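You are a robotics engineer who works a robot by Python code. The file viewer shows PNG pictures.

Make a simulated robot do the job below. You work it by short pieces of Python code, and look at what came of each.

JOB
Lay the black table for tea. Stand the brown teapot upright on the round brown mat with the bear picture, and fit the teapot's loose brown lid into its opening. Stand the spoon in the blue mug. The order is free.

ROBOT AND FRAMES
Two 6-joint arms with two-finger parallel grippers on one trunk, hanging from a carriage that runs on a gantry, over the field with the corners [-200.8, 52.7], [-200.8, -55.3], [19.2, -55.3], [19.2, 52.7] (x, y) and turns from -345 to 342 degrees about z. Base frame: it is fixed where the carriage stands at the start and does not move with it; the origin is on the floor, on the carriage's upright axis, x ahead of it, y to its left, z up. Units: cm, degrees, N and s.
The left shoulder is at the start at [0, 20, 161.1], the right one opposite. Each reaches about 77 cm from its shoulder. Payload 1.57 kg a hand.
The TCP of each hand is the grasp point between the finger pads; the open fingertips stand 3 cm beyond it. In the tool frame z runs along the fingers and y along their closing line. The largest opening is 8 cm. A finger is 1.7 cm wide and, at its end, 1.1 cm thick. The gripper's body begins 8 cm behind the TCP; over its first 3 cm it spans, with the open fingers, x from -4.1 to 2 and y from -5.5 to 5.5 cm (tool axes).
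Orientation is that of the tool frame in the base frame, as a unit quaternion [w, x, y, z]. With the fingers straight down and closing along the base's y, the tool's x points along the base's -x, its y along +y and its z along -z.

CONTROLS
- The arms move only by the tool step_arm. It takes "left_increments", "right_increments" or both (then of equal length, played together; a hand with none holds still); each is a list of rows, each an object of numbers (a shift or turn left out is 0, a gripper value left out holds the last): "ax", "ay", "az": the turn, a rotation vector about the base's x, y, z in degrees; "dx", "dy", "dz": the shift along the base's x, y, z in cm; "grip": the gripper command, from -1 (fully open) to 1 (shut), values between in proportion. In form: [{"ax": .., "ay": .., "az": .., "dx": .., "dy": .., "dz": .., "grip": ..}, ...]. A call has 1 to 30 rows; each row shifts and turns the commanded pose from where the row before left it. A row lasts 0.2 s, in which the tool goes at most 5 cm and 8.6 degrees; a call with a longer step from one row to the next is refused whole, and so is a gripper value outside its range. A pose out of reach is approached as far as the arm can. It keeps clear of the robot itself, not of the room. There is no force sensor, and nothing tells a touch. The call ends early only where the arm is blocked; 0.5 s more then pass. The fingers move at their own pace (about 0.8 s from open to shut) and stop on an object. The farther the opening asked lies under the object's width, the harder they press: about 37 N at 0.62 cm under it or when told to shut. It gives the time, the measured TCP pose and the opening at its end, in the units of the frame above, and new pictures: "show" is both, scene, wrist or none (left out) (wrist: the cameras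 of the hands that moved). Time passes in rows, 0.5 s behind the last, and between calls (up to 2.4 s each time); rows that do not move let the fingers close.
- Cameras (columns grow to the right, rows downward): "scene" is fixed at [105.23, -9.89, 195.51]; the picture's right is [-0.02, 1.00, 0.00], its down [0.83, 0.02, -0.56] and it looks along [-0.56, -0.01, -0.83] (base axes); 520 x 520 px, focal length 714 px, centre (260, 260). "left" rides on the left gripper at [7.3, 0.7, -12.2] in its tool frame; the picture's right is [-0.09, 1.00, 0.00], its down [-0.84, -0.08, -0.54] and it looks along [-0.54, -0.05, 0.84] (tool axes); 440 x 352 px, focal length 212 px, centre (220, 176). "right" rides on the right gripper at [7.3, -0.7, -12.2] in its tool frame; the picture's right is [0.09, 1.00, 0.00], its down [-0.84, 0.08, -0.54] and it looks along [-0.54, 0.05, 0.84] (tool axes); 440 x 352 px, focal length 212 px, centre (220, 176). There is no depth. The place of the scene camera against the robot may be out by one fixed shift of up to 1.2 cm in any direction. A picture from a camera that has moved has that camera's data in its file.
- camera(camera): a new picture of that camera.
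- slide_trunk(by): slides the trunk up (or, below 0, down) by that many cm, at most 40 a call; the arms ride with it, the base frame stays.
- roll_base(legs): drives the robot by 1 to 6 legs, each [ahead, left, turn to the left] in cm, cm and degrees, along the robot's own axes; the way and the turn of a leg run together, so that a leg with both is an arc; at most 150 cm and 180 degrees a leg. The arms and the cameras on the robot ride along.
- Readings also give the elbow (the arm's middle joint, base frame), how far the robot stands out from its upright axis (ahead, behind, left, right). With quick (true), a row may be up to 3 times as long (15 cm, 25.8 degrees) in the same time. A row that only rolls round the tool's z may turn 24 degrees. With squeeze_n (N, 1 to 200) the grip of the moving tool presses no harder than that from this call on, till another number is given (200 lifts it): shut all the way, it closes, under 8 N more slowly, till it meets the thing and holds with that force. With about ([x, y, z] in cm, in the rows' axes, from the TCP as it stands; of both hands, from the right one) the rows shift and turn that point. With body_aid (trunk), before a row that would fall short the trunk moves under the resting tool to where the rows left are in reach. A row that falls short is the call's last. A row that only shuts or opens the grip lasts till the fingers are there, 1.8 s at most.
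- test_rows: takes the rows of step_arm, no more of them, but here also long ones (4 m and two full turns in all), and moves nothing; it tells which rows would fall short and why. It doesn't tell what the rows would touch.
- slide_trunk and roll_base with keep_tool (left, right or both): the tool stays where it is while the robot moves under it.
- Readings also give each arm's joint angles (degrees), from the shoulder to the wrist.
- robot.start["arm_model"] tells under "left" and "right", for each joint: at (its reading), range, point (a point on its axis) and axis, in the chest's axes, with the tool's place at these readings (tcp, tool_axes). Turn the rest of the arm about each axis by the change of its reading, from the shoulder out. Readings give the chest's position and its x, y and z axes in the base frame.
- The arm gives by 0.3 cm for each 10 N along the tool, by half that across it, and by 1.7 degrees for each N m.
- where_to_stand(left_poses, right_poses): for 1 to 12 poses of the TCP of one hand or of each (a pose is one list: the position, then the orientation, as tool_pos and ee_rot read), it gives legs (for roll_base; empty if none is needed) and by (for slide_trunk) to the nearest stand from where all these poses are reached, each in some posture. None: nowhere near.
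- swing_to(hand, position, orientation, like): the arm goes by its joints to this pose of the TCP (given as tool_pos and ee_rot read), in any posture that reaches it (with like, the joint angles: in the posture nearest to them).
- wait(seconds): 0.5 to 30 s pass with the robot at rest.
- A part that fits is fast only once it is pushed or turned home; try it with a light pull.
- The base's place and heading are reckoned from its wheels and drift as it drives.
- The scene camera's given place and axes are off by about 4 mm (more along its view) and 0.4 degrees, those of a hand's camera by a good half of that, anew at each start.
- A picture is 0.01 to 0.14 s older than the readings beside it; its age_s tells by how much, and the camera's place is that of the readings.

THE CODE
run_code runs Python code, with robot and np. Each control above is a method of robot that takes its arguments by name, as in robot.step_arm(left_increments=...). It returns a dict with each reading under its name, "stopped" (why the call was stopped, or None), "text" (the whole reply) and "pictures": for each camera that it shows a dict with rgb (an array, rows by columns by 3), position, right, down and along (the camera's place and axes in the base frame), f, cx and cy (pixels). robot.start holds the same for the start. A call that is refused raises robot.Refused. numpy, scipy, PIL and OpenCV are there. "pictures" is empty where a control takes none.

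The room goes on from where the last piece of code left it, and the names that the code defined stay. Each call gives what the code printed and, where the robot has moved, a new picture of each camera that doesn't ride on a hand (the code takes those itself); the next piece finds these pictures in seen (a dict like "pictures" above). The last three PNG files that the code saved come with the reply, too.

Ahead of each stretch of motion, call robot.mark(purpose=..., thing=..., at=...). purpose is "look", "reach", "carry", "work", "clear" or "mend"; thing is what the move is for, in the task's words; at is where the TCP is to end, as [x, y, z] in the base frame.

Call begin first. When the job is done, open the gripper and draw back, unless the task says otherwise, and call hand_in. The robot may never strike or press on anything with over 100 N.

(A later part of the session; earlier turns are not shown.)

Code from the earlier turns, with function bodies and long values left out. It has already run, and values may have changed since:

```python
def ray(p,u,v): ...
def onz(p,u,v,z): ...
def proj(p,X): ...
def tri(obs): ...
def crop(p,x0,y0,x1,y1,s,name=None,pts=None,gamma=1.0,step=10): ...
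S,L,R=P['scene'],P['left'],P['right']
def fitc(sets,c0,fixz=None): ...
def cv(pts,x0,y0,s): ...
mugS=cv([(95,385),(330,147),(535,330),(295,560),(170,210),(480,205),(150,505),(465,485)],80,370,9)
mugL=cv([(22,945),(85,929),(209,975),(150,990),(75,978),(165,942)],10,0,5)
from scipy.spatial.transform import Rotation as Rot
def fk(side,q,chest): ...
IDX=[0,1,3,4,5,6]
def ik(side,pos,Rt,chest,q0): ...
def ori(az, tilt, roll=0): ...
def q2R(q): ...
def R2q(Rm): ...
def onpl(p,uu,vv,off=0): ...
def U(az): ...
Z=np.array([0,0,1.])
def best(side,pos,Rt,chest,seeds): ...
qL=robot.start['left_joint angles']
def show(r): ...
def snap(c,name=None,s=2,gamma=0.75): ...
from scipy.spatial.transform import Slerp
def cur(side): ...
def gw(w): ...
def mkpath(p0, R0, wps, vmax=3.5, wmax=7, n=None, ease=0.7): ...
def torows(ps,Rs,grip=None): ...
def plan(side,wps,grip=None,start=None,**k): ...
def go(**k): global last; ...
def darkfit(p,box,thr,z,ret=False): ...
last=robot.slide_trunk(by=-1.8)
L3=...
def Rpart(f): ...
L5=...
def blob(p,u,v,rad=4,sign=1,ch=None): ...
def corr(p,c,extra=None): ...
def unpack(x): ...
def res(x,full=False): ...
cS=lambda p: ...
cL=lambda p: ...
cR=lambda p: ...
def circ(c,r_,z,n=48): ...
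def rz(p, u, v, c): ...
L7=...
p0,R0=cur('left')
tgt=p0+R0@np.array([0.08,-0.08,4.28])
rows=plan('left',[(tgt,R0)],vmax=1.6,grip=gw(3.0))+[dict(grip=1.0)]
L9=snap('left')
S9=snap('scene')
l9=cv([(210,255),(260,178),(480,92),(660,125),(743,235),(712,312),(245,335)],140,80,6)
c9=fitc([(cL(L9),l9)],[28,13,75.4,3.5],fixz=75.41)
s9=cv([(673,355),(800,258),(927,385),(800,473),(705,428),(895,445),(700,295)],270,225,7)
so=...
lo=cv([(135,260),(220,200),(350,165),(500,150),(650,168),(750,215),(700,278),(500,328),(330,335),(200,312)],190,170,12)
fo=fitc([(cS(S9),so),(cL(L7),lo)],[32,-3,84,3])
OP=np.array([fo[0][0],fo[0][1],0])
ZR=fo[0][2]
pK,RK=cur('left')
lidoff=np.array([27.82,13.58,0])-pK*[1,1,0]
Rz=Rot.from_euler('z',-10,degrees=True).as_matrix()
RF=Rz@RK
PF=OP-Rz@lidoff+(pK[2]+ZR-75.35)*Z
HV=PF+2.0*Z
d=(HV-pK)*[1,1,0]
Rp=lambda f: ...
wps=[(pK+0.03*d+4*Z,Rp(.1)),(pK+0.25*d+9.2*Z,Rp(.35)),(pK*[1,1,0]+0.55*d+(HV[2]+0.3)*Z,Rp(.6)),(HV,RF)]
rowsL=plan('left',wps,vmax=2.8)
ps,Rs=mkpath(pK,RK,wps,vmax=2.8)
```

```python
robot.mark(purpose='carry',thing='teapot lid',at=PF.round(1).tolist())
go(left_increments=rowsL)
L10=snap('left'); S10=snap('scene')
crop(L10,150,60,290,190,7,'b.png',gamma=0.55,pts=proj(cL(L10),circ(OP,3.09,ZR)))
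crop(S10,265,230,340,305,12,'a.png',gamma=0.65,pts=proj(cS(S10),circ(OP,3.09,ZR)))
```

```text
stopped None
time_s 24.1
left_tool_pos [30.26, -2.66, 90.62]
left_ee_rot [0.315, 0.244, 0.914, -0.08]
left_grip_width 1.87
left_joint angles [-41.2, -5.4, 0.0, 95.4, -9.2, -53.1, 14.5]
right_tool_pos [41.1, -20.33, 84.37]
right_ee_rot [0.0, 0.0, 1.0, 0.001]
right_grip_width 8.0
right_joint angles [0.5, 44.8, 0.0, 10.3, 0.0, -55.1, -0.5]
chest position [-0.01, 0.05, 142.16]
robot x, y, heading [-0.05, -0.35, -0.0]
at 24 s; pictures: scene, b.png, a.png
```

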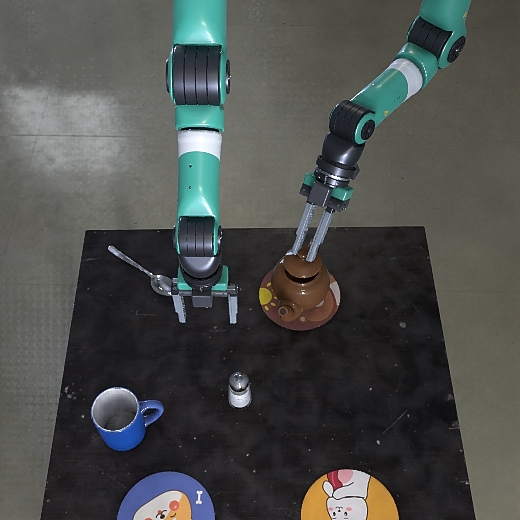

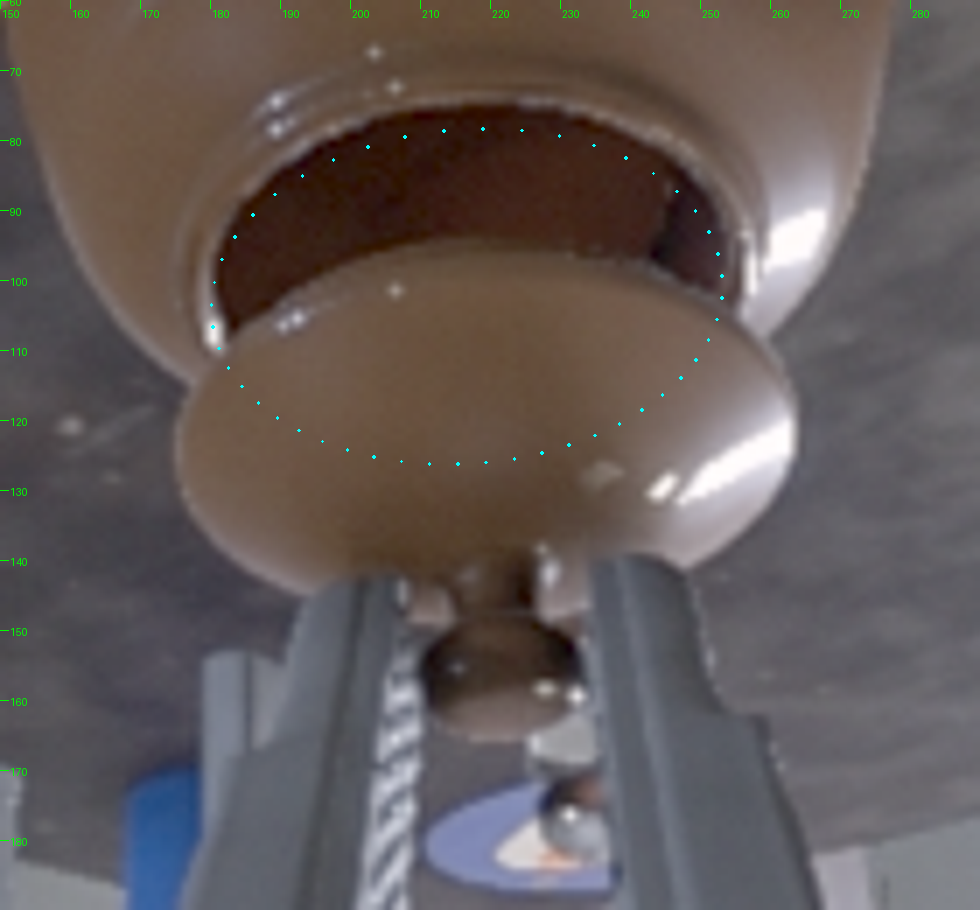

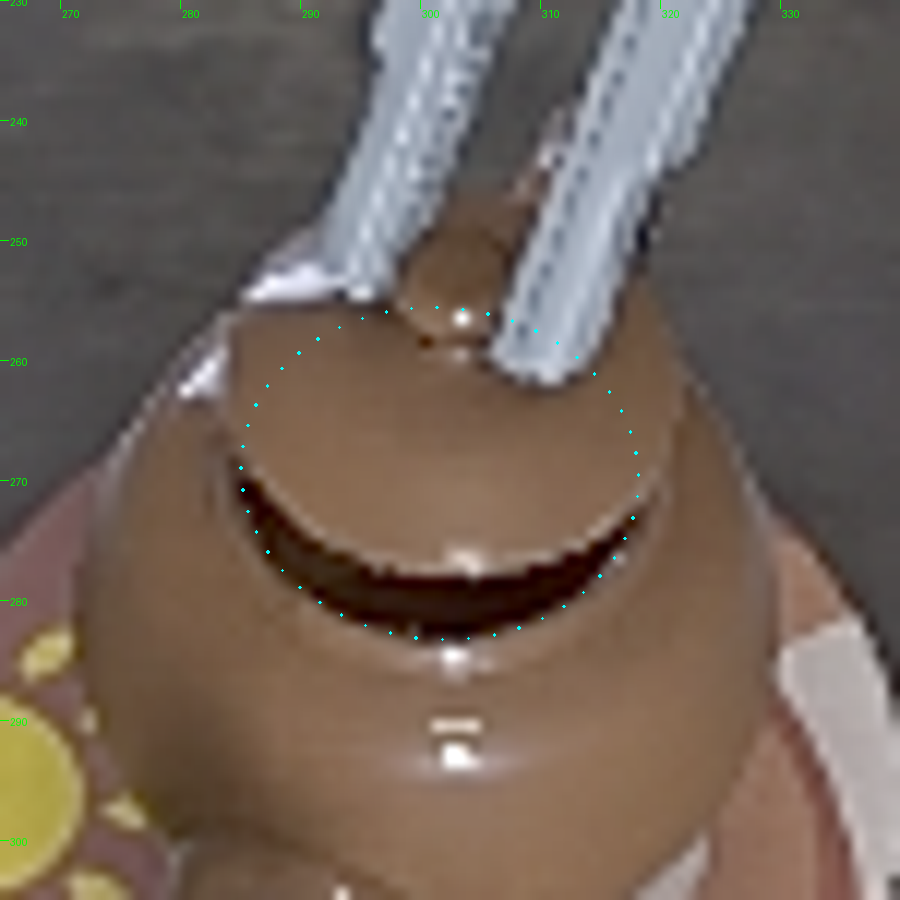

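```python
lo10=cv([(215,310),(222,250),(270,180),(350,130),(480,103),(600,120),(690,170),(735,240),(738,285)],150,60,7)
ll10=cv([(174,445),(195,385),(240,330),(330,275),(480,236),(620,258),(720,305),(780,375),(797,430),(770,505),(205,530)],150,60,7)
sl10=cv([(222,385),(245,470),(300,525),(380,566),(470,577),(560,558),(640,505),(682,410)],265,230,12)
a=fitc([(cS(S9),so),(cL(L10),lo10)],[32,-3,84,3]); b=fitc([(cS(S10),sl10),(cL(L10),ll10)],[32,-3,86,3.6])
print('open',a,'\nlid',b,'\ndiff',a[0]-b[0])
zl=75.45+last['left_tool_pos'][2]-pK[2]
for zo in (83.7,83.85,84.0):
    print(zo,'hand',(fitc([(cL(L10),lo10)],[32,-3,84,3],fixz=zo)[0]-fitc([(cL(L10),ll10)],[32,-3,84,3],fixz=zl)[0]).round(2),
     'scene',(fitc([(cS(S9),so)],[32,-3,84,3],fixz=zo)[0]-fitc([(cS(S10),sl10)],[32,-3,84,3],fixz=zl)[0]).round(2))
```

```text
open (array([31.75, -3.18, 83.82,  3.12]), np.float64(0.083)) 
lid (array([31.62, -3.08, 86.15,  3.59]), np.float64(0.092)) 
diff [ 0.13 -0.1  -2.33 -0.47]
83.7 hand [ 0.39 -0.2  -2.52 -0.37] scene [-0.03 -0.1  -2.52 -0.45]
83.85 hand [ 0.23 -0.1  -2.37 -0.41] scene [ 0.07 -0.1  -2.37 -0.46]
84.0 hand [ 0.07  0.   -2.22 -0.45] scene [ 0.17 -0.11 -2.22 -0.46]
at 24 s; pictures: none, as the robot has not moved
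```

```python
rows=[dict(dx=0.10,dy=-0.08,dz=-0.4),dict(dx=0.03,dy=-0.02,dz=-0.55),dict(dz=-0.5),dict(dz=-0.4),dict(dz=-0.28),dict(dz=-0.17),dict()]
go(left_increments=rows)
L11=snap('left'); S11=snap('scene')
crop(L11,150,60,290,190,7,'b.png',gamma=0.55,pts=ll10)
crop(S11,265,230,340,305,12,'a.png',gamma=0.65,pts=proj(cS(S10),circ(OP,3.59,84.0)))
print(L10['position'],L11['position'])
```

```text
stopped None
time_s 25.7
left_tool_pos [30.25, -2.75, 88.33]
left_ee_rot [0.316, 0.243, 0.913, -0.081]
left_grip_width 1.87
left_joint angles [-41.1, -4.3, 0.0, 88.8, -9.9, -47.6, 15.6]
right_tool_pos [41.09, -20.31, 84.38]
right_ee_rot [0.0, 0.0, 1.0, 0.001]
right_grip_width 8.0
right_joint angles [0.5, 44.8, 0.0, 10.3, 0.0, -55.1, -0.5]
chest position [-0.01, 0.06, 142.17]
robot x, y, heading [-0.05, -0.35, -0.0]
[19.11  4.63 95.67] [19.27  4.47 93.43]
at 26 s; pictures: scene, b.png, a.png
```

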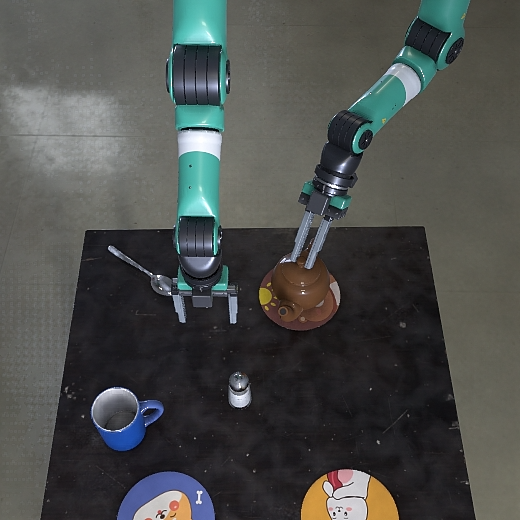

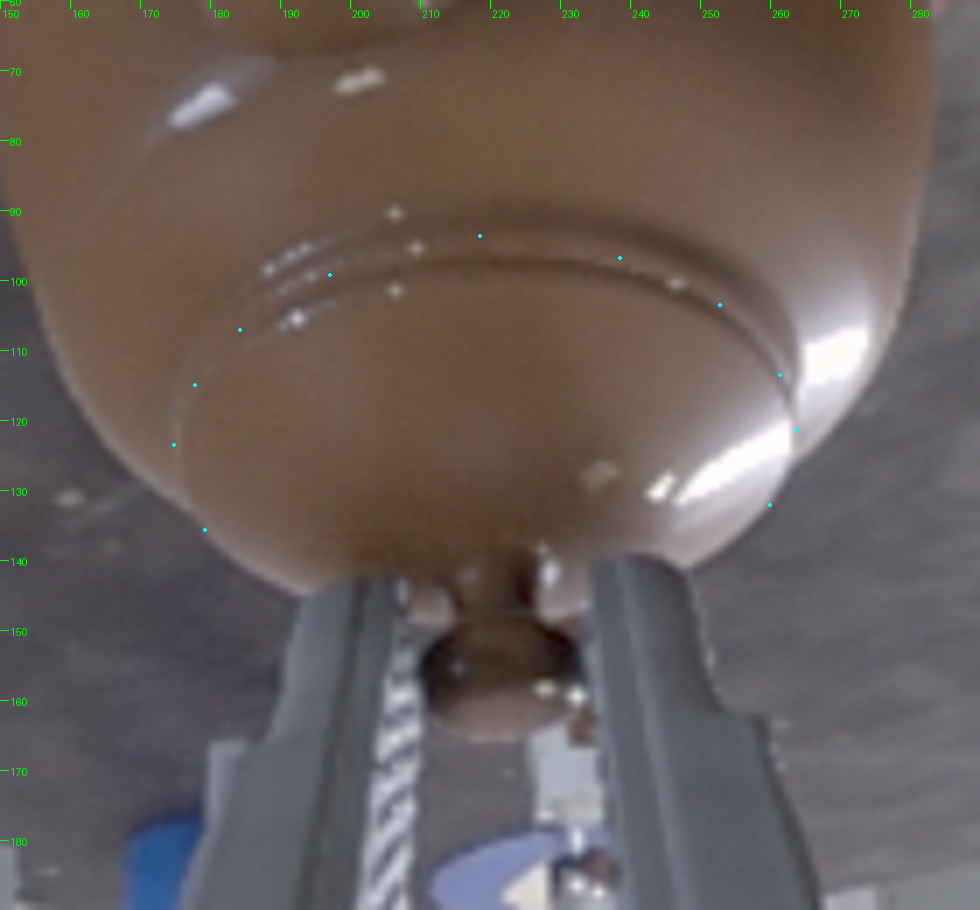

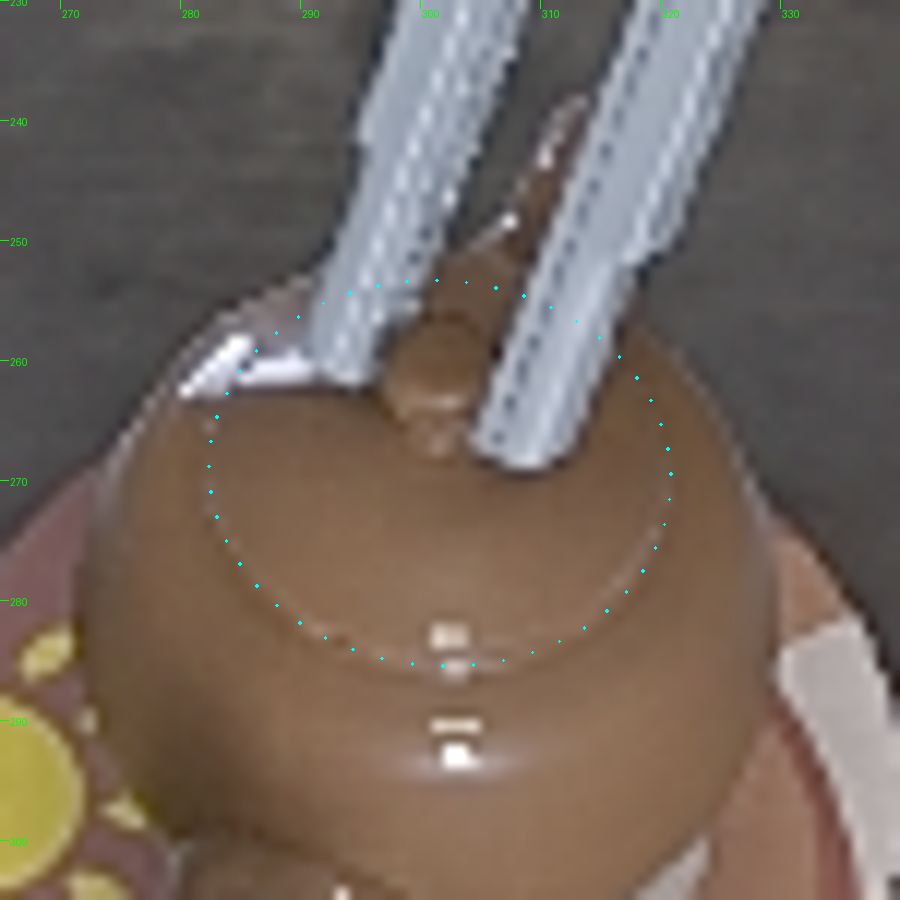

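```python
crop(L7,0,150,120,195,9,'a.png',gamma=0.7)
crop(L5,0,180,100,220,10,'b.png',gamma=0.7)
crop(L11,0,0,440,352,2,'c.png',gamma=0.7,step=20)
```

```text
at 26 s; pictures: a.png, b.png, c.png
```

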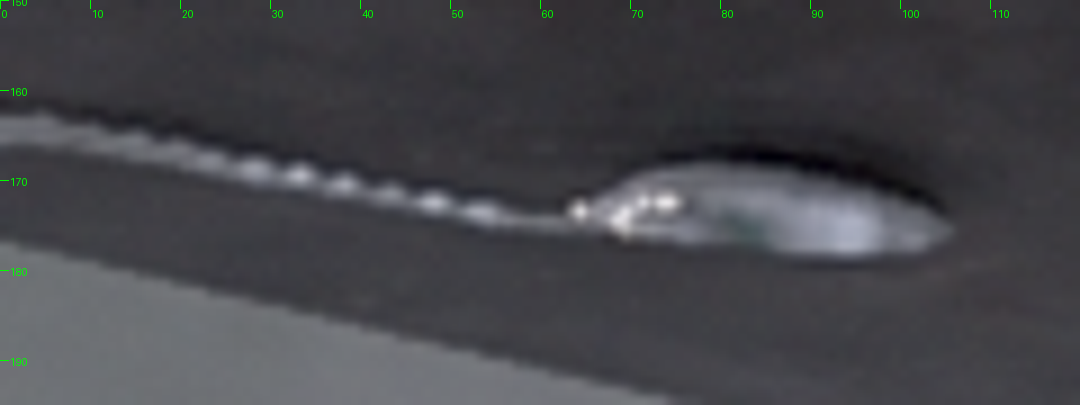

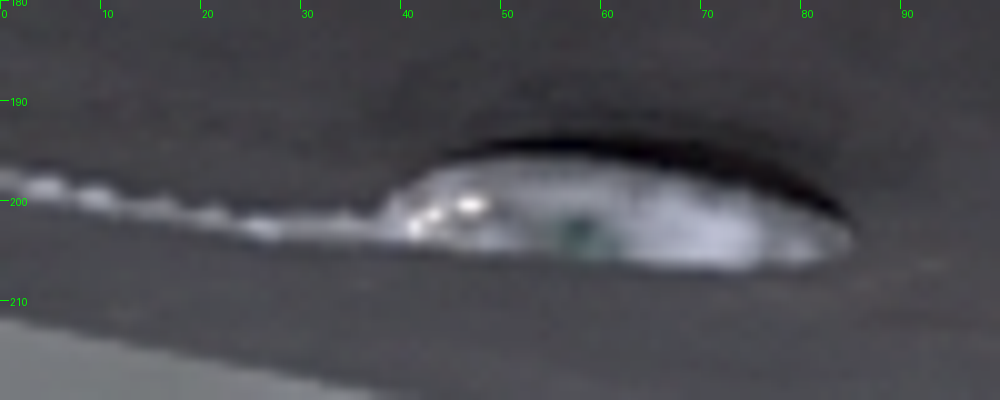

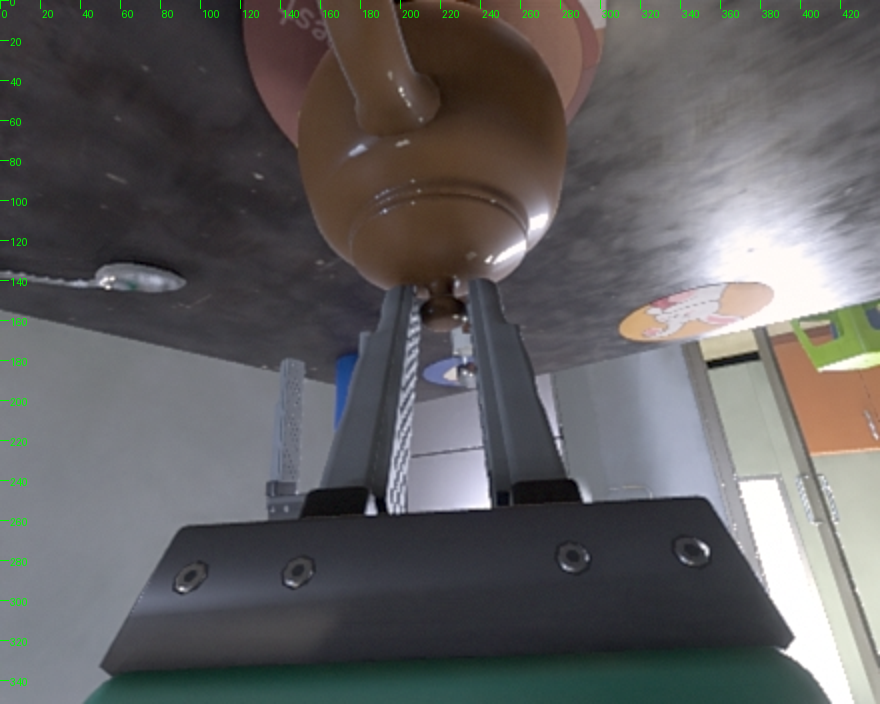

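```python
sc=cv([(168,152),(215,187),(290,238),(370,290),(460,349),(555,412),(768,572)],90,230,9)
c7=np.array(cv([(0,130),(60,131),(130,146),(200,158),(300,176),(390,193),(480,212),(540,222),(590,222),(950,230)],0,150,9))
for u_,v_ in sc:
    zs=np.arange(74.3,77,0.01); Xs=np.array([onz(cS(S),u_,v_,z) for z in zs]); uv=proj(cL(L7),Xs)
    e=uv[:,1]-np.interp(uv[:,0],c7[:,0],c7[:,1]); i=np.argmin(np.abs(e)); print(Xs[i].round(2),uv[i].round(1))
print('tip',tri([(cS(S),*sc[-1]),(cL(L7),105.6,175.5),(cL(L5),85.2,204),(cR(R),176,28)]))
mugL1=None
print('mug',fitc([(cS(S),mugS),(cL(L),mugL)],[57,-35,84,4]),fitc([(cS(S),cv([(380,732),(480,707),(560,635),(595,540),(280,700)],80,370,9))],[57,-35,75,4],fixz=74.9))
crop(S11,80,230,200,460,4,'a.png',gamma=0.7)
```

```text
[ 21.13 -42.45  74.88] [-18.  164.5]
[ 22.03 -41.26  74.81] [ -7.  164.5]
[ 23.42 -39.36  74.84] [  9.5 165.1]
[ 25.13 -37.26  75.32] [ 27.6 168.5]
[ 27.02 -34.94  75.86] [ 47.1 172.3]
[ 28.86 -32.59  76.2 ] [ 66.1 174.7]
[ 32.83 -27.55  76.1 ] [105.7 175.6]
tip (array([ 32.94, -27.67,  76.06]), [0.17, 0.05, 0.03, 0.2])
mug (array([ 60.1 , -34.32,  83.97,   4.1 ]), np.float64(0.208)) (array([ 60.31, -34.19,  74.9 ,   3.73]), np.float64(0.011))
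at 26 s; pictures: a.png
```

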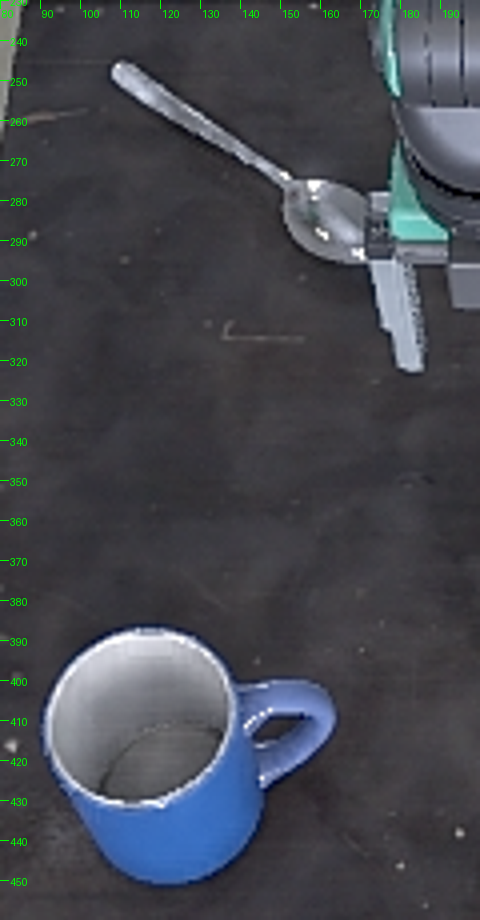

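```python
ZT=74.55
E0=np.array([21.13,-42.45,74.85]); TIP=np.array([32.9,-27.6,76.1]); AZS=np.degrees(np.arctan2(*(TIP-E0)[[1,0]])); print(AZS,np.linalg.norm(TIP-E0))
MUG=np.array([60.2,-34.3,0])
def spoonplan(t,lam,a,sg=6.3):
    Rg=ori(AZS,t)
    tipc=E0*[1,1,0]+sg*U(AZS)+(ZT+0.15+0.85*np.sin(np.radians(t)))*Z
    G=tipc-3*Rg[:,2]
    tipT=Rg.T@(TIP-G)
    Rf=ori(a,t-(90-lam))
    F=MUG+0.8*U(a)+75.4*Z-Rf@tipT
    return G,Rg,F,Rf,tipT
def carrywps(G,Rg,F,Rf):
    sl=Slerp([0,1],Rot.from_matrix([Rg,Rf])); H=F+10.3*Z; d=(H-G)*[1,1,0]; dz=H[2]-G[2]
    return [(G+0.02*d+3*Z,sl(0.01).as_matrix()),(G+0.3*d+0.55*dz*Z,sl(0.33).as_matrix()),(G+0.7*d+0.97*dz*Z,sl(0.78).as_matrix()),(H,Rf)]
def evalstand(sx,sy,h,t,lam,a,verbose=False):
    ch=np.array([sx,sy+20,h]); G,Rg,F,Rf,tipT=spoonplan(t,lam,a)
    q,e,m=ik('right',G-8*Rg[:,2],Rg,ch,[-30,-20,0,70,10,-25,-20]); worst=e; m6=q[5]; m4=q[3]; q0=q
    ps,Rs=mkpath(G,Rg,carrywps(G,Rg,F,Rf),n=8 if not verbose else 20)
    for p_,R_ in list(zip(ps,Rs.as_matrix()))+[(F,Rf)]:
        q,e,m=ik('right',p_,R_,ch,q); worst=max(worst,e); m6=min(m6,q[5]); m4=min(m4,q[3])
        if verbose: print(p_.round(1),(p_+R_@tipT).round(1),q[IDX].round(0),round(e,2))
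    return round(worst,2),round(m6),round(m4),q0[IDX].round(0),q[IDX].round(0)
for sx,sy in [(12,-48),(15,-48),(12,-52),(15,-52),(18,-52),(15,-56)]:
    for t,a in [(20,165),(20,180),(15,165)]:
        print(sx,sy,t,a,evalstand(sx,sy,142.2,t,20,a))
```

```text
51.59991698191388 18.989942074687853
12 -48 20 165 (np.float64(9.88), -55, 14, array([-19., -38., 111.,  12., -55., -38.]), array([-27.,  38.,  14., -72., -33., -80.]))
12 -48 20 180 (np.float64(7.55), -55, 39, array([-19., -38., 111.,  12., -55., -38.]), array([ -22.,   26.,   39.,  -46.,  -24., -122.]))
12 -48 15 165 (np.float64(10.26), -55, 14, array([-31., -36., 109.,   6., -55., -23.]), array([-29.,  36.,  14., -83., -34., -69.]))
15 -48 20 165 (np.float64(10.19), -55, 43, array([-27., -42., 113.,  10., -53., -30.]), array([ -30.,   24.,   43.,  -55.,  -41., -100.]))
15 -48 20 180 (np.float64(7.57), -55, 54, array([-27., -42., 113.,  10., -53., -30.]), array([ -24.,   17.,   54.,  -40.,  -29., -128.]))
15 -48 15 165 (np.float64(10.47), -55, 35, array([-41., -40., 112.,   3., -55., -11.]), array([-31.,  25.,  35., -70., -39., -84.]))
12 -52 20 165 (np.float64(10.85), -55, 14, array([-43., -34., 110.,   3., -55., -10.]), array([-32.,  39.,  14., -69., -36., -81.]))
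12 -52 20 180 (np.float64(8.48), -55, 21, array([-43., -34., 110.,   3., -55., -10.]), array([-28.,  35.,  21., -67., -23., -96.]))
12 -52 15 165 (np.float64(11.35), -55, 14, array([-46., -32., 107.,   2., -55.,  -6.]), array([-33.,  38.,  14., -79., -37., -71.]))
15 -52 20 165 (np.float64(11.38), -55, 23, array([-62., -37., 111.,  -4., -55.,  12.]), array([-35.,  34.,  23., -65., -40., -84.]))
15 -52 20 180 (np.float64(8.73), -55, 45, array([-62., -37., 111.,  -4., -55.,  12.]), array([ -30.,   22.,   45.,  -49.,  -31., -115.]))
15 -52 15 165 (np.float64(11.78), -55, 14, array([-57., -35., 109.,  -2., -55.,   6.]), array([-36.,  36.,  14., -80., -40., -67.]))
18 -52 20 165 (np.float64(11.85), -55, 44, array([-85., -39., 111., -13., -55.,  39.]), array([-38.,  23.,  44., -56., -47., -95.]))
18 -52 20 180 (np.float64(8.99), -55, 56, array([-85., -39., 111., -13., -55.,  39.]), array([ -33.,   15.,   56.,  -46.,  -36., -118.]))
18 -52 15 165 (np.float64(12.27), -55, 36, array([-72., -37., 110.,  -5., -55.,  23.]), array([-40.,  24.,  36., -68., -46., -81.]))
15 -56 20 165 (np.float64(12.37), -55, 14, array([-71., -32., 107.,  -7., -55.,  22.]), array([-39.,  39.,  14., -67., -41., -77.]))
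15 -56 20 180 (np.float64(9.74), -55, 28, array([-71., -32., 107.,  -7., -55.,  22.]), array([-36.,  31.,  28., -62., -30., -97.]))
15 -56 15 165 (np.float64(12.84), -55, 14, array([-66., -30., 104.,  -4., -55.,  16.]), array([-41.,  38.,  14., -76., -42., -69.]))
at 26 s; pictures: none, as the robot has not moved
```

```python
def insertposes(t,a,tipT,lam=21,mug=None):
    mug=MUG if mug is None else mug
    out=[]
    for l_,o_,z_ in [(6,0.5,86.2),(11,0.7,82),(17,0.8,78),(lam,0.8,75.4)]:
        Rf=ori(a,t-(90-l_)); out.append((mug+o_*U(a)+z_*Z-Rf@tipT,Rf))
    return out
def evalstand(sx,sy,h,t,a,verbose=False,rsign=-1):
    ch=np.array([sx,sy+20,h]); G,Rg,F,Rf,tipT=spoonplan(t,20,a)
    qp,ep,_=ik('right',G-6*Rg[:,2],Rg,ch,[-30,-20,0,70,10,-25,-20])
    qg,eg,_=ik('right',G,Rg,ch,qp); ql,el,_=ik('right',G+3*Z,Rg,ch,qg)
    ins=insertposes(t,a,tipT); q=[-25,20,0,60,rsign*40,-30,rsign*120]; Q=[];E=[ep,eg,el]
    for p_,R_ in ins:
        q,e,_=ik('right',p_,R_,ch,q); Q.append(q);E.append(e)
    if verbose:
        for s in np.linspace(0,1,11):
            p_,R_,pts=fk('right',ql+(Q[0]-ql)*s,ch); print(p_.round(1),'tip',(p_+R_@tipT).round(1),'cam',(p_+R_@[7.3,-.7,-12.2]).round(0),'elbow',pts[3].round(0))
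    return round(float(max(E)),2),qp[IDX].round(0).tolist(),Q[0][IDX].round(0).tolist(),Q[-1][IDX].round(0).tolist()
for sx,sy in [(12,-44),(15,-44),(12,-48),(15,-48),(12,-52),(15,-52)]:
    for t,a in [(27,165),(27,180),(27,195)]:
        print(sx,sy,t,a,evalstand(sx,sy,142.2,t,a))
```

```text
12 -44 27 165 (3.02, [18.0, -37.0, 101.0, 27.0, -55.0, -83.0], [-26.0, 11.0, 85.0, -42.0, -55.0, -127.0], [-20.0, 29.0, 39.0, -38.0, -38.0, -122.0])
12 -44 27 180 (3.02, [18.0, -37.0, 101.0, 27.0, -55.0, -83.0], [-19.0, 6.0, 92.0, -22.0, -45.0, -153.0], [-15.0, 25.0, 48.0, -19.0, -33.0, -153.0])
12 -44 27 195 (3.07, [18.0, -37.0, 101.0, 27.0, -55.0, -83.0], [-15.0, 5.0, 93.0, -8.0, -40.0, -172.0], [-14.0, 25.0, 46.0, -8.0, -28.0, -172.0])
15 -44 27 165 (1.61, [-104.0, -51.0, 102.0, -34.0, -39.0, 77.0], [-28.0, 5.0, 91.0, -43.0, -55.0, -126.0], [-21.0, 21.0, 55.0, -34.0, -45.0, -126.0])
15 -44 27 180 (1.61, [-104.0, -51.0, 102.0, -34.0, -39.0, 77.0], [-21.0, 1.0, 99.0, -24.0, -47.0, -152.0], [-16.0, 17.0, 60.0, -18.0, -38.0, -153.0])
15 -44 27 195 (2.67, [-104.0, -51.0, 102.0, -34.0, -39.0, 77.0], [-16.0, -1.0, 100.0, -8.0, -42.0, -172.0], [-16.0, 16.0, 60.0, -7.0, -34.0, -172.0])
12 -48 27 165 (1.21, [10.0, -37.0, 102.0, 29.0, -55.0, -76.0], [-31.0, 15.0, 78.0, -47.0, -55.0, -120.0], [-25.0, 38.0, 23.0, -47.0, -36.0, -107.0])
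12 -48 27 180 (0.05, [10.0, -37.0, 102.0, 29.0, -55.0, -76.0], [-25.0, 9.0, 89.0, -29.0, -47.0, -144.0], [-21.0, 29.0, 40.0, -27.0, -32.0, -141.0])
12 -48 27 195 (1.09, [10.0, -37.0, 102.0, 29.0, -55.0, -76.0], [-19.0, 7.0, 91.0, -7.0, -41.0, -172.0], [-17.0, 27.0, 43.0, -6.0, -28.0, -172.0])
15 -48 27 165 (2.23, [17.0, -42.0, 103.0, 31.0, -55.0, -85.0], [-33.0, 9.0, 85.0, -48.0, -55.0, -119.0], [-27.0, 25.0, 47.0, -39.0, -45.0, -117.0])
15 -48 27 180 (0.33, [17.0, -42.0, 103.0, 31.0, -55.0, -85.0], [-28.0, 4.0, 95.0, -31.0, -50.0, -143.0], [-23.0, 20.0, 55.0, -25.0, -38.0, -143.0])
15 -48 27 195 (0.66, [17.0, -42.0, 103.0, 31.0, -55.0, -85.0], [-20.0, 1.0, 98.0, -7.0, -42.0, -172.0], [-19.0, 19.0, 58.0, -6.0, -34.0, -172.0])
12 -52 27 165 (1.96, [-38.0, -36.0, 102.0, 10.0, -40.0, -20.0], [-36.0, 19.0, 70.0, -51.0, -55.0, -113.0], [-30.0, 43.0, 14.0, -52.0, -36.0, -98.0])
12 -52 27 180 (0.0, [-38.0, -36.0, 102.0, 10.0, -40.0, -20.0], [-32.0, 13.0, 83.0, -35.0, -49.0, -137.0], [-26.0, 37.0, 24.0, -39.0, -28.0, -124.0])
12 -52 27 195 (0.0, [-38.0, -36.0, 102.0, 10.0, -40.0, -20.0], [-23.0, 9.0, 88.0, -11.0, -41.0, -168.0], [-22.0, 32.0, 35.0, -11.0, -25.0, -165.0])
15 -52 27 165 (3.18, [-70.0, -39.0, 103.0, -13.0, -39.0, 27.0], [-38.0, 13.0, 77.0, -51.0, -55.0, -112.0], [-32.0, 33.0, 33.0, -45.0, -44.0, -105.0])
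15 -52 27 180 (0.0, [-70.0, -39.0, 103.0, -13.0, -39.0, 27.0], [-35.0, 8.0, 90.0, -37.0, -52.0, -135.0], [-28.0, 25.0, 47.0, -31.0, -38.0, -133.0])
15 -52 27 195 (0.0, [-70.0, -39.0, 103.0, -13.0, -39.0, 27.0], [-26.0, 4.0, 95.0, -13.0, -43.0, -165.0], [-24.0, 22.0, 52.0, -10.0, -33.0, -165.0])
at 26 s; pictures: none, as the robot has not moved
```

```python
for sx,sy in [(10,-53),(11,-55),(12,-54),(12,-57)]:
    for t,a in [(22,190),(22,200),(25,195)]:
        print(sx,sy,t,a,evalstand(sx,sy,142.2,t,a))
print(evalstand(11.5,-54,142.2,22,195,True))
```

```text
10 -53 22 190 (0.91, [-39.0, -29.0, 103.0, 6.0, -52.0, -16.0], [-27.0, 13.0, 79.0, -27.0, -34.0, -149.0], [-24.0, 40.0, 14.0, -50.0, -13.0, -121.0])
10 -53 22 200 (0.94, [-39.0, -29.0, 103.0, 6.0, -52.0, -16.0], [-22.0, 12.0, 80.0, -7.0, -30.0, -172.0], [-21.0, 41.0, 13.0, -7.0, -7.0, -172.0])
10 -53 25 195 (0.74, [-36.0, -31.0, 102.0, 9.0, -47.0, -20.0], [-24.0, 13.0, 81.0, -13.0, -36.0, -165.0], [-22.0, 41.0, 14.0, -22.0, -13.0, -153.0])
11 -55 22 190 (0.88, [-51.0, -28.0, 102.0, 0.0, -52.0, -1.0], [-31.0, 13.0, 79.0, -32.0, -35.0, -143.0], [-27.0, 40.0, 14.0, -55.0, -15.0, -115.0])
11 -55 22 200 (0.57, [-51.0, -28.0, 102.0, 0.0, -52.0, -1.0], [-25.0, 11.0, 81.0, -8.0, -30.0, -171.0], [-24.0, 40.0, 14.0, -20.0, -8.0, -157.0])
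11 -55 25 195 (0.66, [-51.0, -30.0, 101.0, 1.0, -46.0, -1.0], [-27.0, 13.0, 81.0, -18.0, -37.0, -159.0], [-25.0, 41.0, 14.0, -30.0, -14.0, -143.0])
12 -54 22 190 (0.0, [-52.0, -30.0, 103.0, 0.0, -51.0, -0.0], [-30.0, 10.0, 82.0, -31.0, -36.0, -145.0], [-27.0, 36.0, 21.0, -48.0, -16.0, -122.0])
12 -54 22 200 (0.14, [-52.0, -30.0, 103.0, 0.0, -51.0, -0.0], [-24.0, 9.0, 84.0, -7.0, -31.0, -172.0], [-23.0, 33.0, 28.0, -9.0, -14.0, -169.0])
12 -54 25 195 (0.0, [-52.0, -32.0, 102.0, 0.0, -45.0, -0.0], [-27.0, 10.0, 85.0, -16.0, -38.0, -161.0], [-25.0, 35.0, 27.0, -21.0, -19.0, -154.0])
12 -57 22 190 (0.94, [-61.0, -26.0, 101.0, -4.0, -53.0, 11.0], [-34.0, 13.0, 78.0, -37.0, -37.0, -137.0], [-30.0, 40.0, 14.0, -58.0, -17.0, -110.0])
12 -57 22 200 (0.54, [-61.0, -26.0, 101.0, -4.0, -53.0, 11.0], [-28.0, 11.0, 81.0, -15.0, -31.0, -164.0], [-27.0, 40.0, 14.0, -34.0, -9.0, -141.0])
12 -57 25 195 (0.67, [-62.0, -28.0, 100.0, -6.0, -48.0, 14.0], [-31.0, 13.0, 81.0, -23.0, -38.0, -153.0], [-28.0, 41.0, 14.0, -37.0, -15.0, -135.0])
[ 24.3 -38.4  80.8] tip [ 32.9 -27.6  79.1] cam [ 18. -48.  89.] elbow [  6. -61. 113.]
[ 27.8 -36.7  81.8] tip [ 34.  -24.4  80.7] cam [ 22. -47.  90.] elbow [  7. -59. 113.]
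[ 31.3 -35.3  83. ] tip [ 35.  -22.   81.8] cam [ 27. -46.  91.] elbow [  8. -58. 112.]
[ 34.9 -34.2  84.4] tip [ 36.1 -20.5  82.4] cam [ 31. -45.  93.] elbow [  9. -57. 112.]
[ 38.5 -33.3  86.1] tip [ 37.6 -20.   82.5] cam [ 35. -44.  95.] elbow [ 10. -55. 112.]
[ 42.2 -32.8  87.9] tip [ 39.6 -20.4  82.3] cam [ 39. -43.  98.] elbow [ 11. -54. 112.]
[ 45.8 -32.6  90. ] tip [ 42.4 -21.7  82.1] cam [ 43. -41. 101.] elbow [ 13. -53. 112.]
[ 49.4 -32.6  92.2] tip [ 45.9 -23.8  82.1] cam [ 46. -40. 104.] elbow [ 14. -52. 112.]
[ 52.9 -33.   94.7] tip [ 50.1 -26.7  82.6] cam [ 48. -38. 107.] elbow [ 16. -51. 112.]
[ 56.2 -33.6  97.3] tip [ 54.7 -30.3  83.9] cam [ 50. -37. 110.] elbow [ 17. -51. 112.]
[ 59.5 -34.5 100.1] tip [ 59.7 -34.4  86.2] cam [ 52. -36. 112.] elbow [ 19. -50. 113.]
(0.05, [-49.0, -30.0, 103.0, 1.0, -51.0, -3.0], [-26.0, 10.0, 83.0, -19.0, -32.0, -158.0], [-24.0, 39.0, 14.0, -45.0, -10.0, -129.0])
at 26 s; pictures: none, as the robot has not moved
```

```python
p0,R0=cur('left')
park=np.array([18,13,95.]); 
wps=[(p0-3.5*R0[:,2]-0.6*U(-30),ori(-30,43)),(np.array([22.5,5,94]),ori(-26,49)),(park,ori(-20,50))]
rows=[dict(grip=gw(4.5))]+plan('left',wps,vmax=3.2,grip=lambda i,n: -1.0 if i>=3 else None)
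t=robot.test_rows(left_increments=rows)['text']; print(len(rows),t)
ps,Rs=mkpath(p0,R0,wps,vmax=3.2); q=last['left_joint angles']
ok=True
for p_,R_ in zip(ps,Rs):
    q,e,m=ik('left',p_,R_.as_matrix(),np.array(last['chest position']),q); print(p_.round(1),q[IDX].round(0),round(e,2)); ok&=e<0.3
if 'every row' in t and ok:
    robot.mark(purpose='clear',thing='teapot lid',at=park.tolist())
    go(left_increments=rows)
    L12=snap('left','a.png',2,0.6); S12=snap('scene')
    crop(S12,255,230,345,335,9,'b.png',gamma=0.65,pts=proj(cS(S10),circ(OP,3.59,84.0)))
```

```text
11 every row is in reach
[30.2 -2.8 88.3] [-41.  -4.  88. -10. -47.  16.] 0.0
[29.6 -2.5 89.2] [-42.  -7.  92. -11. -47.  17.] 0.0
[28.4 -1.8 90.5] [-43. -10.  98. -12. -47.  18.] 0.0
[27.  -0.7 91.7] [-44. -15. 103. -14. -46.  21.] 0.0
[25.3  1.2 92.8] [-45. -21. 109. -18. -45.  25.] 0.0
[23.5  3.6 93.6] [-46. -27. 113. -21. -42.  29.] 0.0
[21.9  5.9 94.2] [-46. -33. 116. -26. -39.  35.] 0.0
[20.5  8.2 94.6] [-46. -38. 119. -29. -38.  39.] 0.0
[19.3 10.3 94.9] [-44. -42. 120. -30. -35.  40.] 0.0
[18.5 12.  95. ] [-39. -45. 121. -28. -31.  37.] 0.0
[18. 13. 95.] [-32. -46. 121. -20. -27.  26.] 0.0
stopped None
time_s 29.0
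left_tool_pos [18.16, 13.1, 94.82]
left_ee_rot [0.415, 0.159, 0.893, -0.073]
left_grip_width 8.0
left_joint angles [-23.2, -46.1, 0.0, 120.7, -5.6, -24.9, 7.0]
right_tool_pos [41.09, -20.32, 84.38]
right_ee_rot [0.0, 0.0, 1.0, 0.001]
right_grip_width 8.0
right_joint angles [0.5, 44.7, 0.0, 10.5, 0.0, -55.2, -0.5]
chest position [-0.01, 0.05, 142.18]
robot x, y, heading [-0.05, -0.35, -0.0]
at 29 s; pictures: scene, a.png, b.png
```

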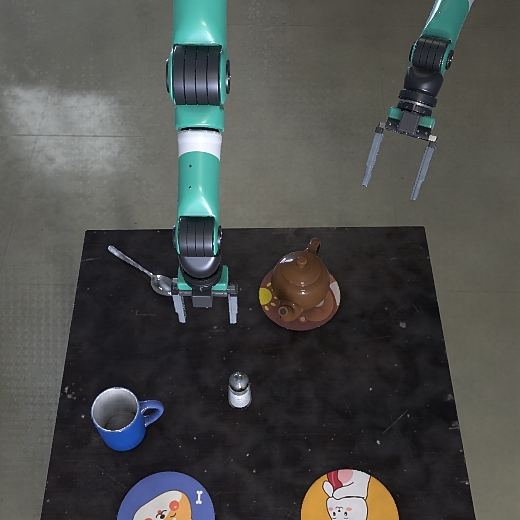

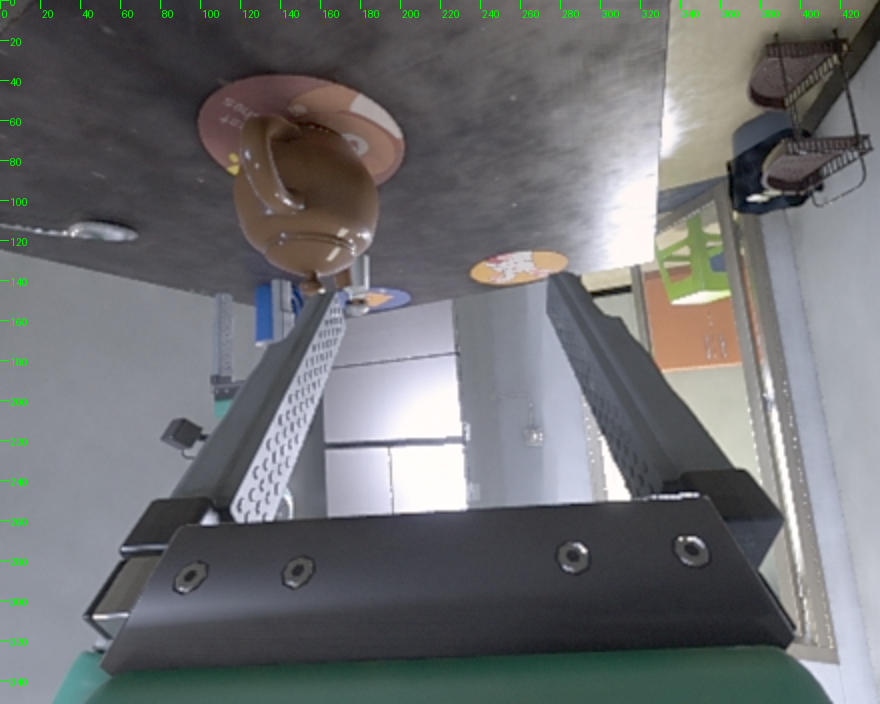

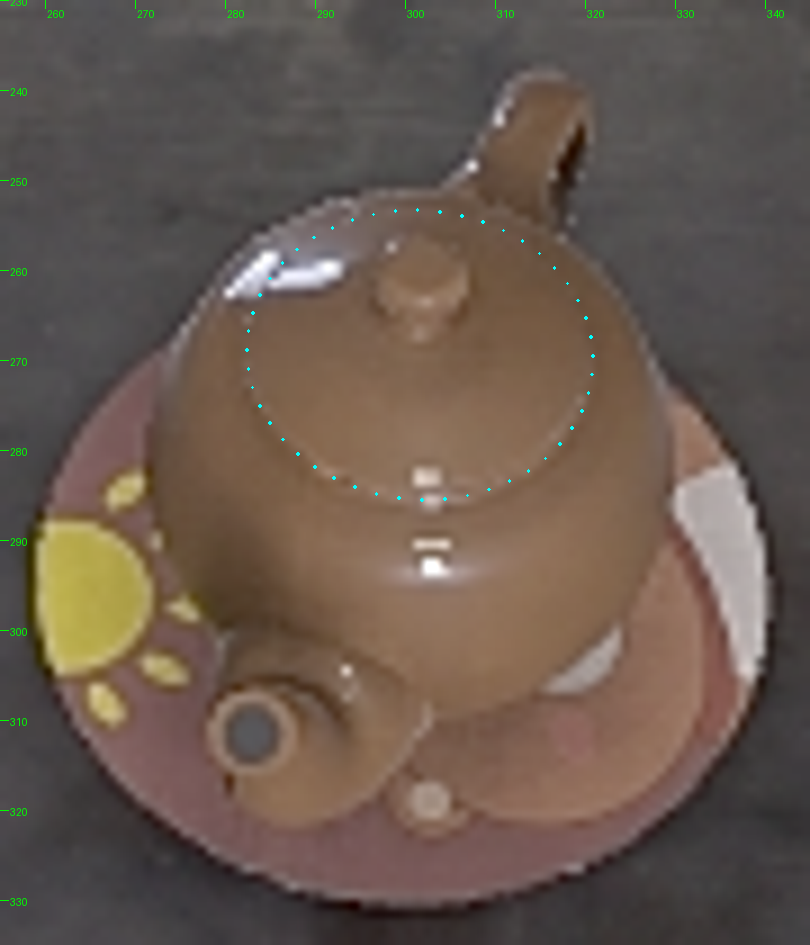

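```python
TH=25.; SH=np.array([13.2,-55.5,0]); T_=24; A_=192
RzB=Rot.from_euler('z',TH,degrees=True).as_matrix()
B=SH-RzB@np.array([0,-20,0.]); print('base',B)
print(evalstand(SH[0],SH[1],142.2,T_,A_))
G,Rg,F,Rf,tipT=spoonplan(T_,20,A_)
preS=G-6*Rg[:,2]; print(G,preS)
rel=RzB.T@(preS-B); Rrel=RzB.T@Rg; print(rel)
p0,R0=cur('right')
wpsR=[(np.array([36,-20.5,84.6]),ori(2,24)),(np.array([26,-18.5,84.2]),ori(10,32)),(np.array([18,-13.5,83.6]),ori(20,28)),(rel,Rrel)]
ps,Rs=mkpath(p0,R0,wpsR,vmax=3.6); q=last['right_joint angles']
for p_,R_ in zip(ps,Rs):
    q,e,m=ik('right',p_,R_.as_matrix(),np.array(last['chest position']),q); print(p_.round(1),q[IDX].round(0),round(e,2))
rowsR=plan('right',wpsR,vmax=3.6,grip=gw(3.6))
print(robot.test_rows(right_increments=rowsR)['text'])
th=np.radians(TH); leg=Rot.from_euler('z',-TH/2,degrees=True).as_matrix()@B/(np.sin(th/2)/(th/2)); print(leg)
```

```text
base [  4.74763477 -37.37384426   0.        ]
(0.0, [-64.0, -30.0, 102.0, -7.0, -48.0, 16.0], [-32.0, 10.0, 85.0, -28.0, -39.0, -148.0], [-28.0, 33.0, 30.0, -32.0, -22.0, -138.0])
[ 24.28530609 -38.46900633  77.78636252] [ 22.76944195 -40.38154521  83.26763527]
[ 15.06219484 -10.34224762  83.26763527]
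[ 41.1 -20.3  84.4] [  1.  45.  10.   0. -55.  -1.] 0.0
[ 40.9 -20.4  84.4] [  1.  48.   2.   0. -48.  -1.] 0.47
[ 40.5 -20.4  84.5] [  1.  47.   2.   0. -45.  -2.] 1.65
[ 39.7 -20.5  84.6] [  1.  45.   2.   1. -40.  -3.] 3.3
[ 38.4 -20.5  84.6] [  1.  42.   2.   2. -32.  -4.] 5.29
[ 36.6 -20.5  84.6] [  2.  38.   2.   5. -22.  -8.] 7.39
[ 34.2 -20.4  84.6] [  4.  34.   2.  19. -13. -25.] 9.15
[ 30.6 -19.7  84.4] [  6.  27.   2.  85.  -8. -96.] 10.94
[ 26.9 -18.8  84.2] [   8.   18.    2.  138.  -19. -154.] 12.04
[ 23.8 -17.6  84.1] [   8.   14.    2.  143.  -25. -162.] 12.74
[ 21.1 -15.9  83.9] [   2.   10.    2.  152.  -27. -169.] 13.32
[ 18.8 -14.1  83.7] [  -6.    8.    2.  160.  -28. -172.] 13.66
[ 17.  -12.6  83.5] [ -14.    7.    2.  164.  -27. -172.] 13.99
[ 15.8 -11.2  83.4] [ -18.    7.    2.  164.  -24. -171.] 14.25
[ 15.1 -10.3  83.3] [ -22.    8.    2.  164.  -22. -169.] 14.39
right hand would fall short: row 2, 3, 4, 5, 6, 7, 8, 9, 10, 11, 12, 13 (row 2: joint 3 at its end (1 is at the shoulder); short by 0.5 cm and 3.0 degrees; another posture of the arm reaches the last pose; with body_aid the robot looks for a place from which the rows are in reach)
[ -3.48163684 -37.81477304   0.        ]
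at 29 s; pictures: scene
```

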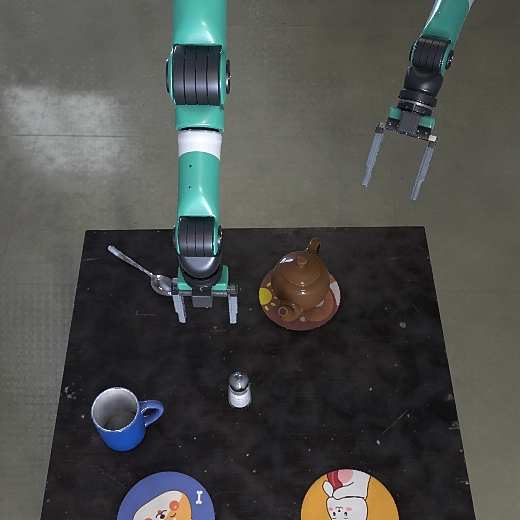

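```python
ch=np.array(last['chest position']); q0=np.array(last['right_joint angles'])
pS=np.array([33,-20.6,86.]); RS=ori(0,34)
q1,e,m=ik('right',pS,RS,ch,[0,-5,0,85,0,-47,0]); print(q1.round(1),e)
for s in np.linspace(0,1,7):
    p_,R_,_=fk('right',q0+(q1-q0)*s,ch); print(p_.round(1),'tips',(p_+3*R_[:,2]).round(1))
```

```text
[  1.9 -10.5   0.   91.1   1.5 -46.6  -2.6] 8.654522469436134e-12
[ 41.1 -20.3  84.3] tips [ 41.1 -20.3  81.3]
[ 41.1 -20.4  82.2] tips [ 41.4 -20.4  79.3]
[ 40.4 -20.4  81. ] tips [ 41.  -20.4  78.1]
[ 39.2 -20.5  80.8] tips [ 40.1 -20.5  77.9]
[ 37.5 -20.6  81.5] tips [ 38.6 -20.6  78.7]
[ 35.4 -20.6  83.2] tips [ 36.8 -20.6  80.6]
[ 33.  -20.6  86. ] tips [ 34.7 -20.6  83.5]
at 29 s; pictures: none, as the robot has not moved
```

```python
robot.mark(purpose='reach',thing='spoon',at=G.round(1).tolist())
last=robot.swing_to(hand='right',position=pS.tolist(),orientation=R2q(RS),like=q1.round(1).tolist()); show(last)
if last['stopped'] is None and abs(last['right_joint angles'][3]-91)<8:
    last=robot.roll_base(legs=[[round(float(leg[0]),1),round(float(leg[1]),1),TH]]); show(last); print(last['chest axes'])
    R13=snap('right','a.png',3,0.7); L13=snap('left','b.png',2,0.65); S13=snap('scene')
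```

```text
stopped None
time_s 31.8
left_tool_pos [18.14, 13.09, 94.81]
left_ee_rot [0.415, 0.159, 0.893, -0.073]
left_grip_width 8.0
left_joint angles [-24.1, -46.1, 0.0, 120.7, -7.2, -25.0, 8.9]
right_tool_pos [33.11, -20.66, 86.05]
right_ee_rot [0.291, 0.0, 0.957, 0.001]
right_grip_width 8.0
right_joint angles [2.1, -10.4, 0.0, 91.3, 1.8, -47.2, -3.0]
chest position [-0.01, 0.05, 142.16]
robot x, y, heading [-0.05, -0.35, -0.0]
stopped None
time_s 34.3
left_tool_pos [15.48, -17.22, 94.76]
left_ee_rot [0.421, -0.041, 0.906, 0.02]
left_grip_width 8.0
left_joint angles [-24.0, -46.1, 0.0, 120.7, -7.1, -25.0, 8.8]
right_tool_pos [43.41, -41.38, 85.99]
right_ee_rot [0.284, -0.211, 0.933, 0.066]
right_grip_width 8.0
right_joint angles [2.1, -10.3, 0.0, 91.2, 1.8, -47.2, -3.0]
chest position [4.73, -37.02, 142.14]
robot x, y, heading [4.67, -36.95, 25.2]
[[0.9033, 0.429, 0.0], [-0.429, 0.9033, -0.0002], [-0.0001, 0.0002, 1.0]]
at 34 s; pictures: scene, a.png, b.png
```

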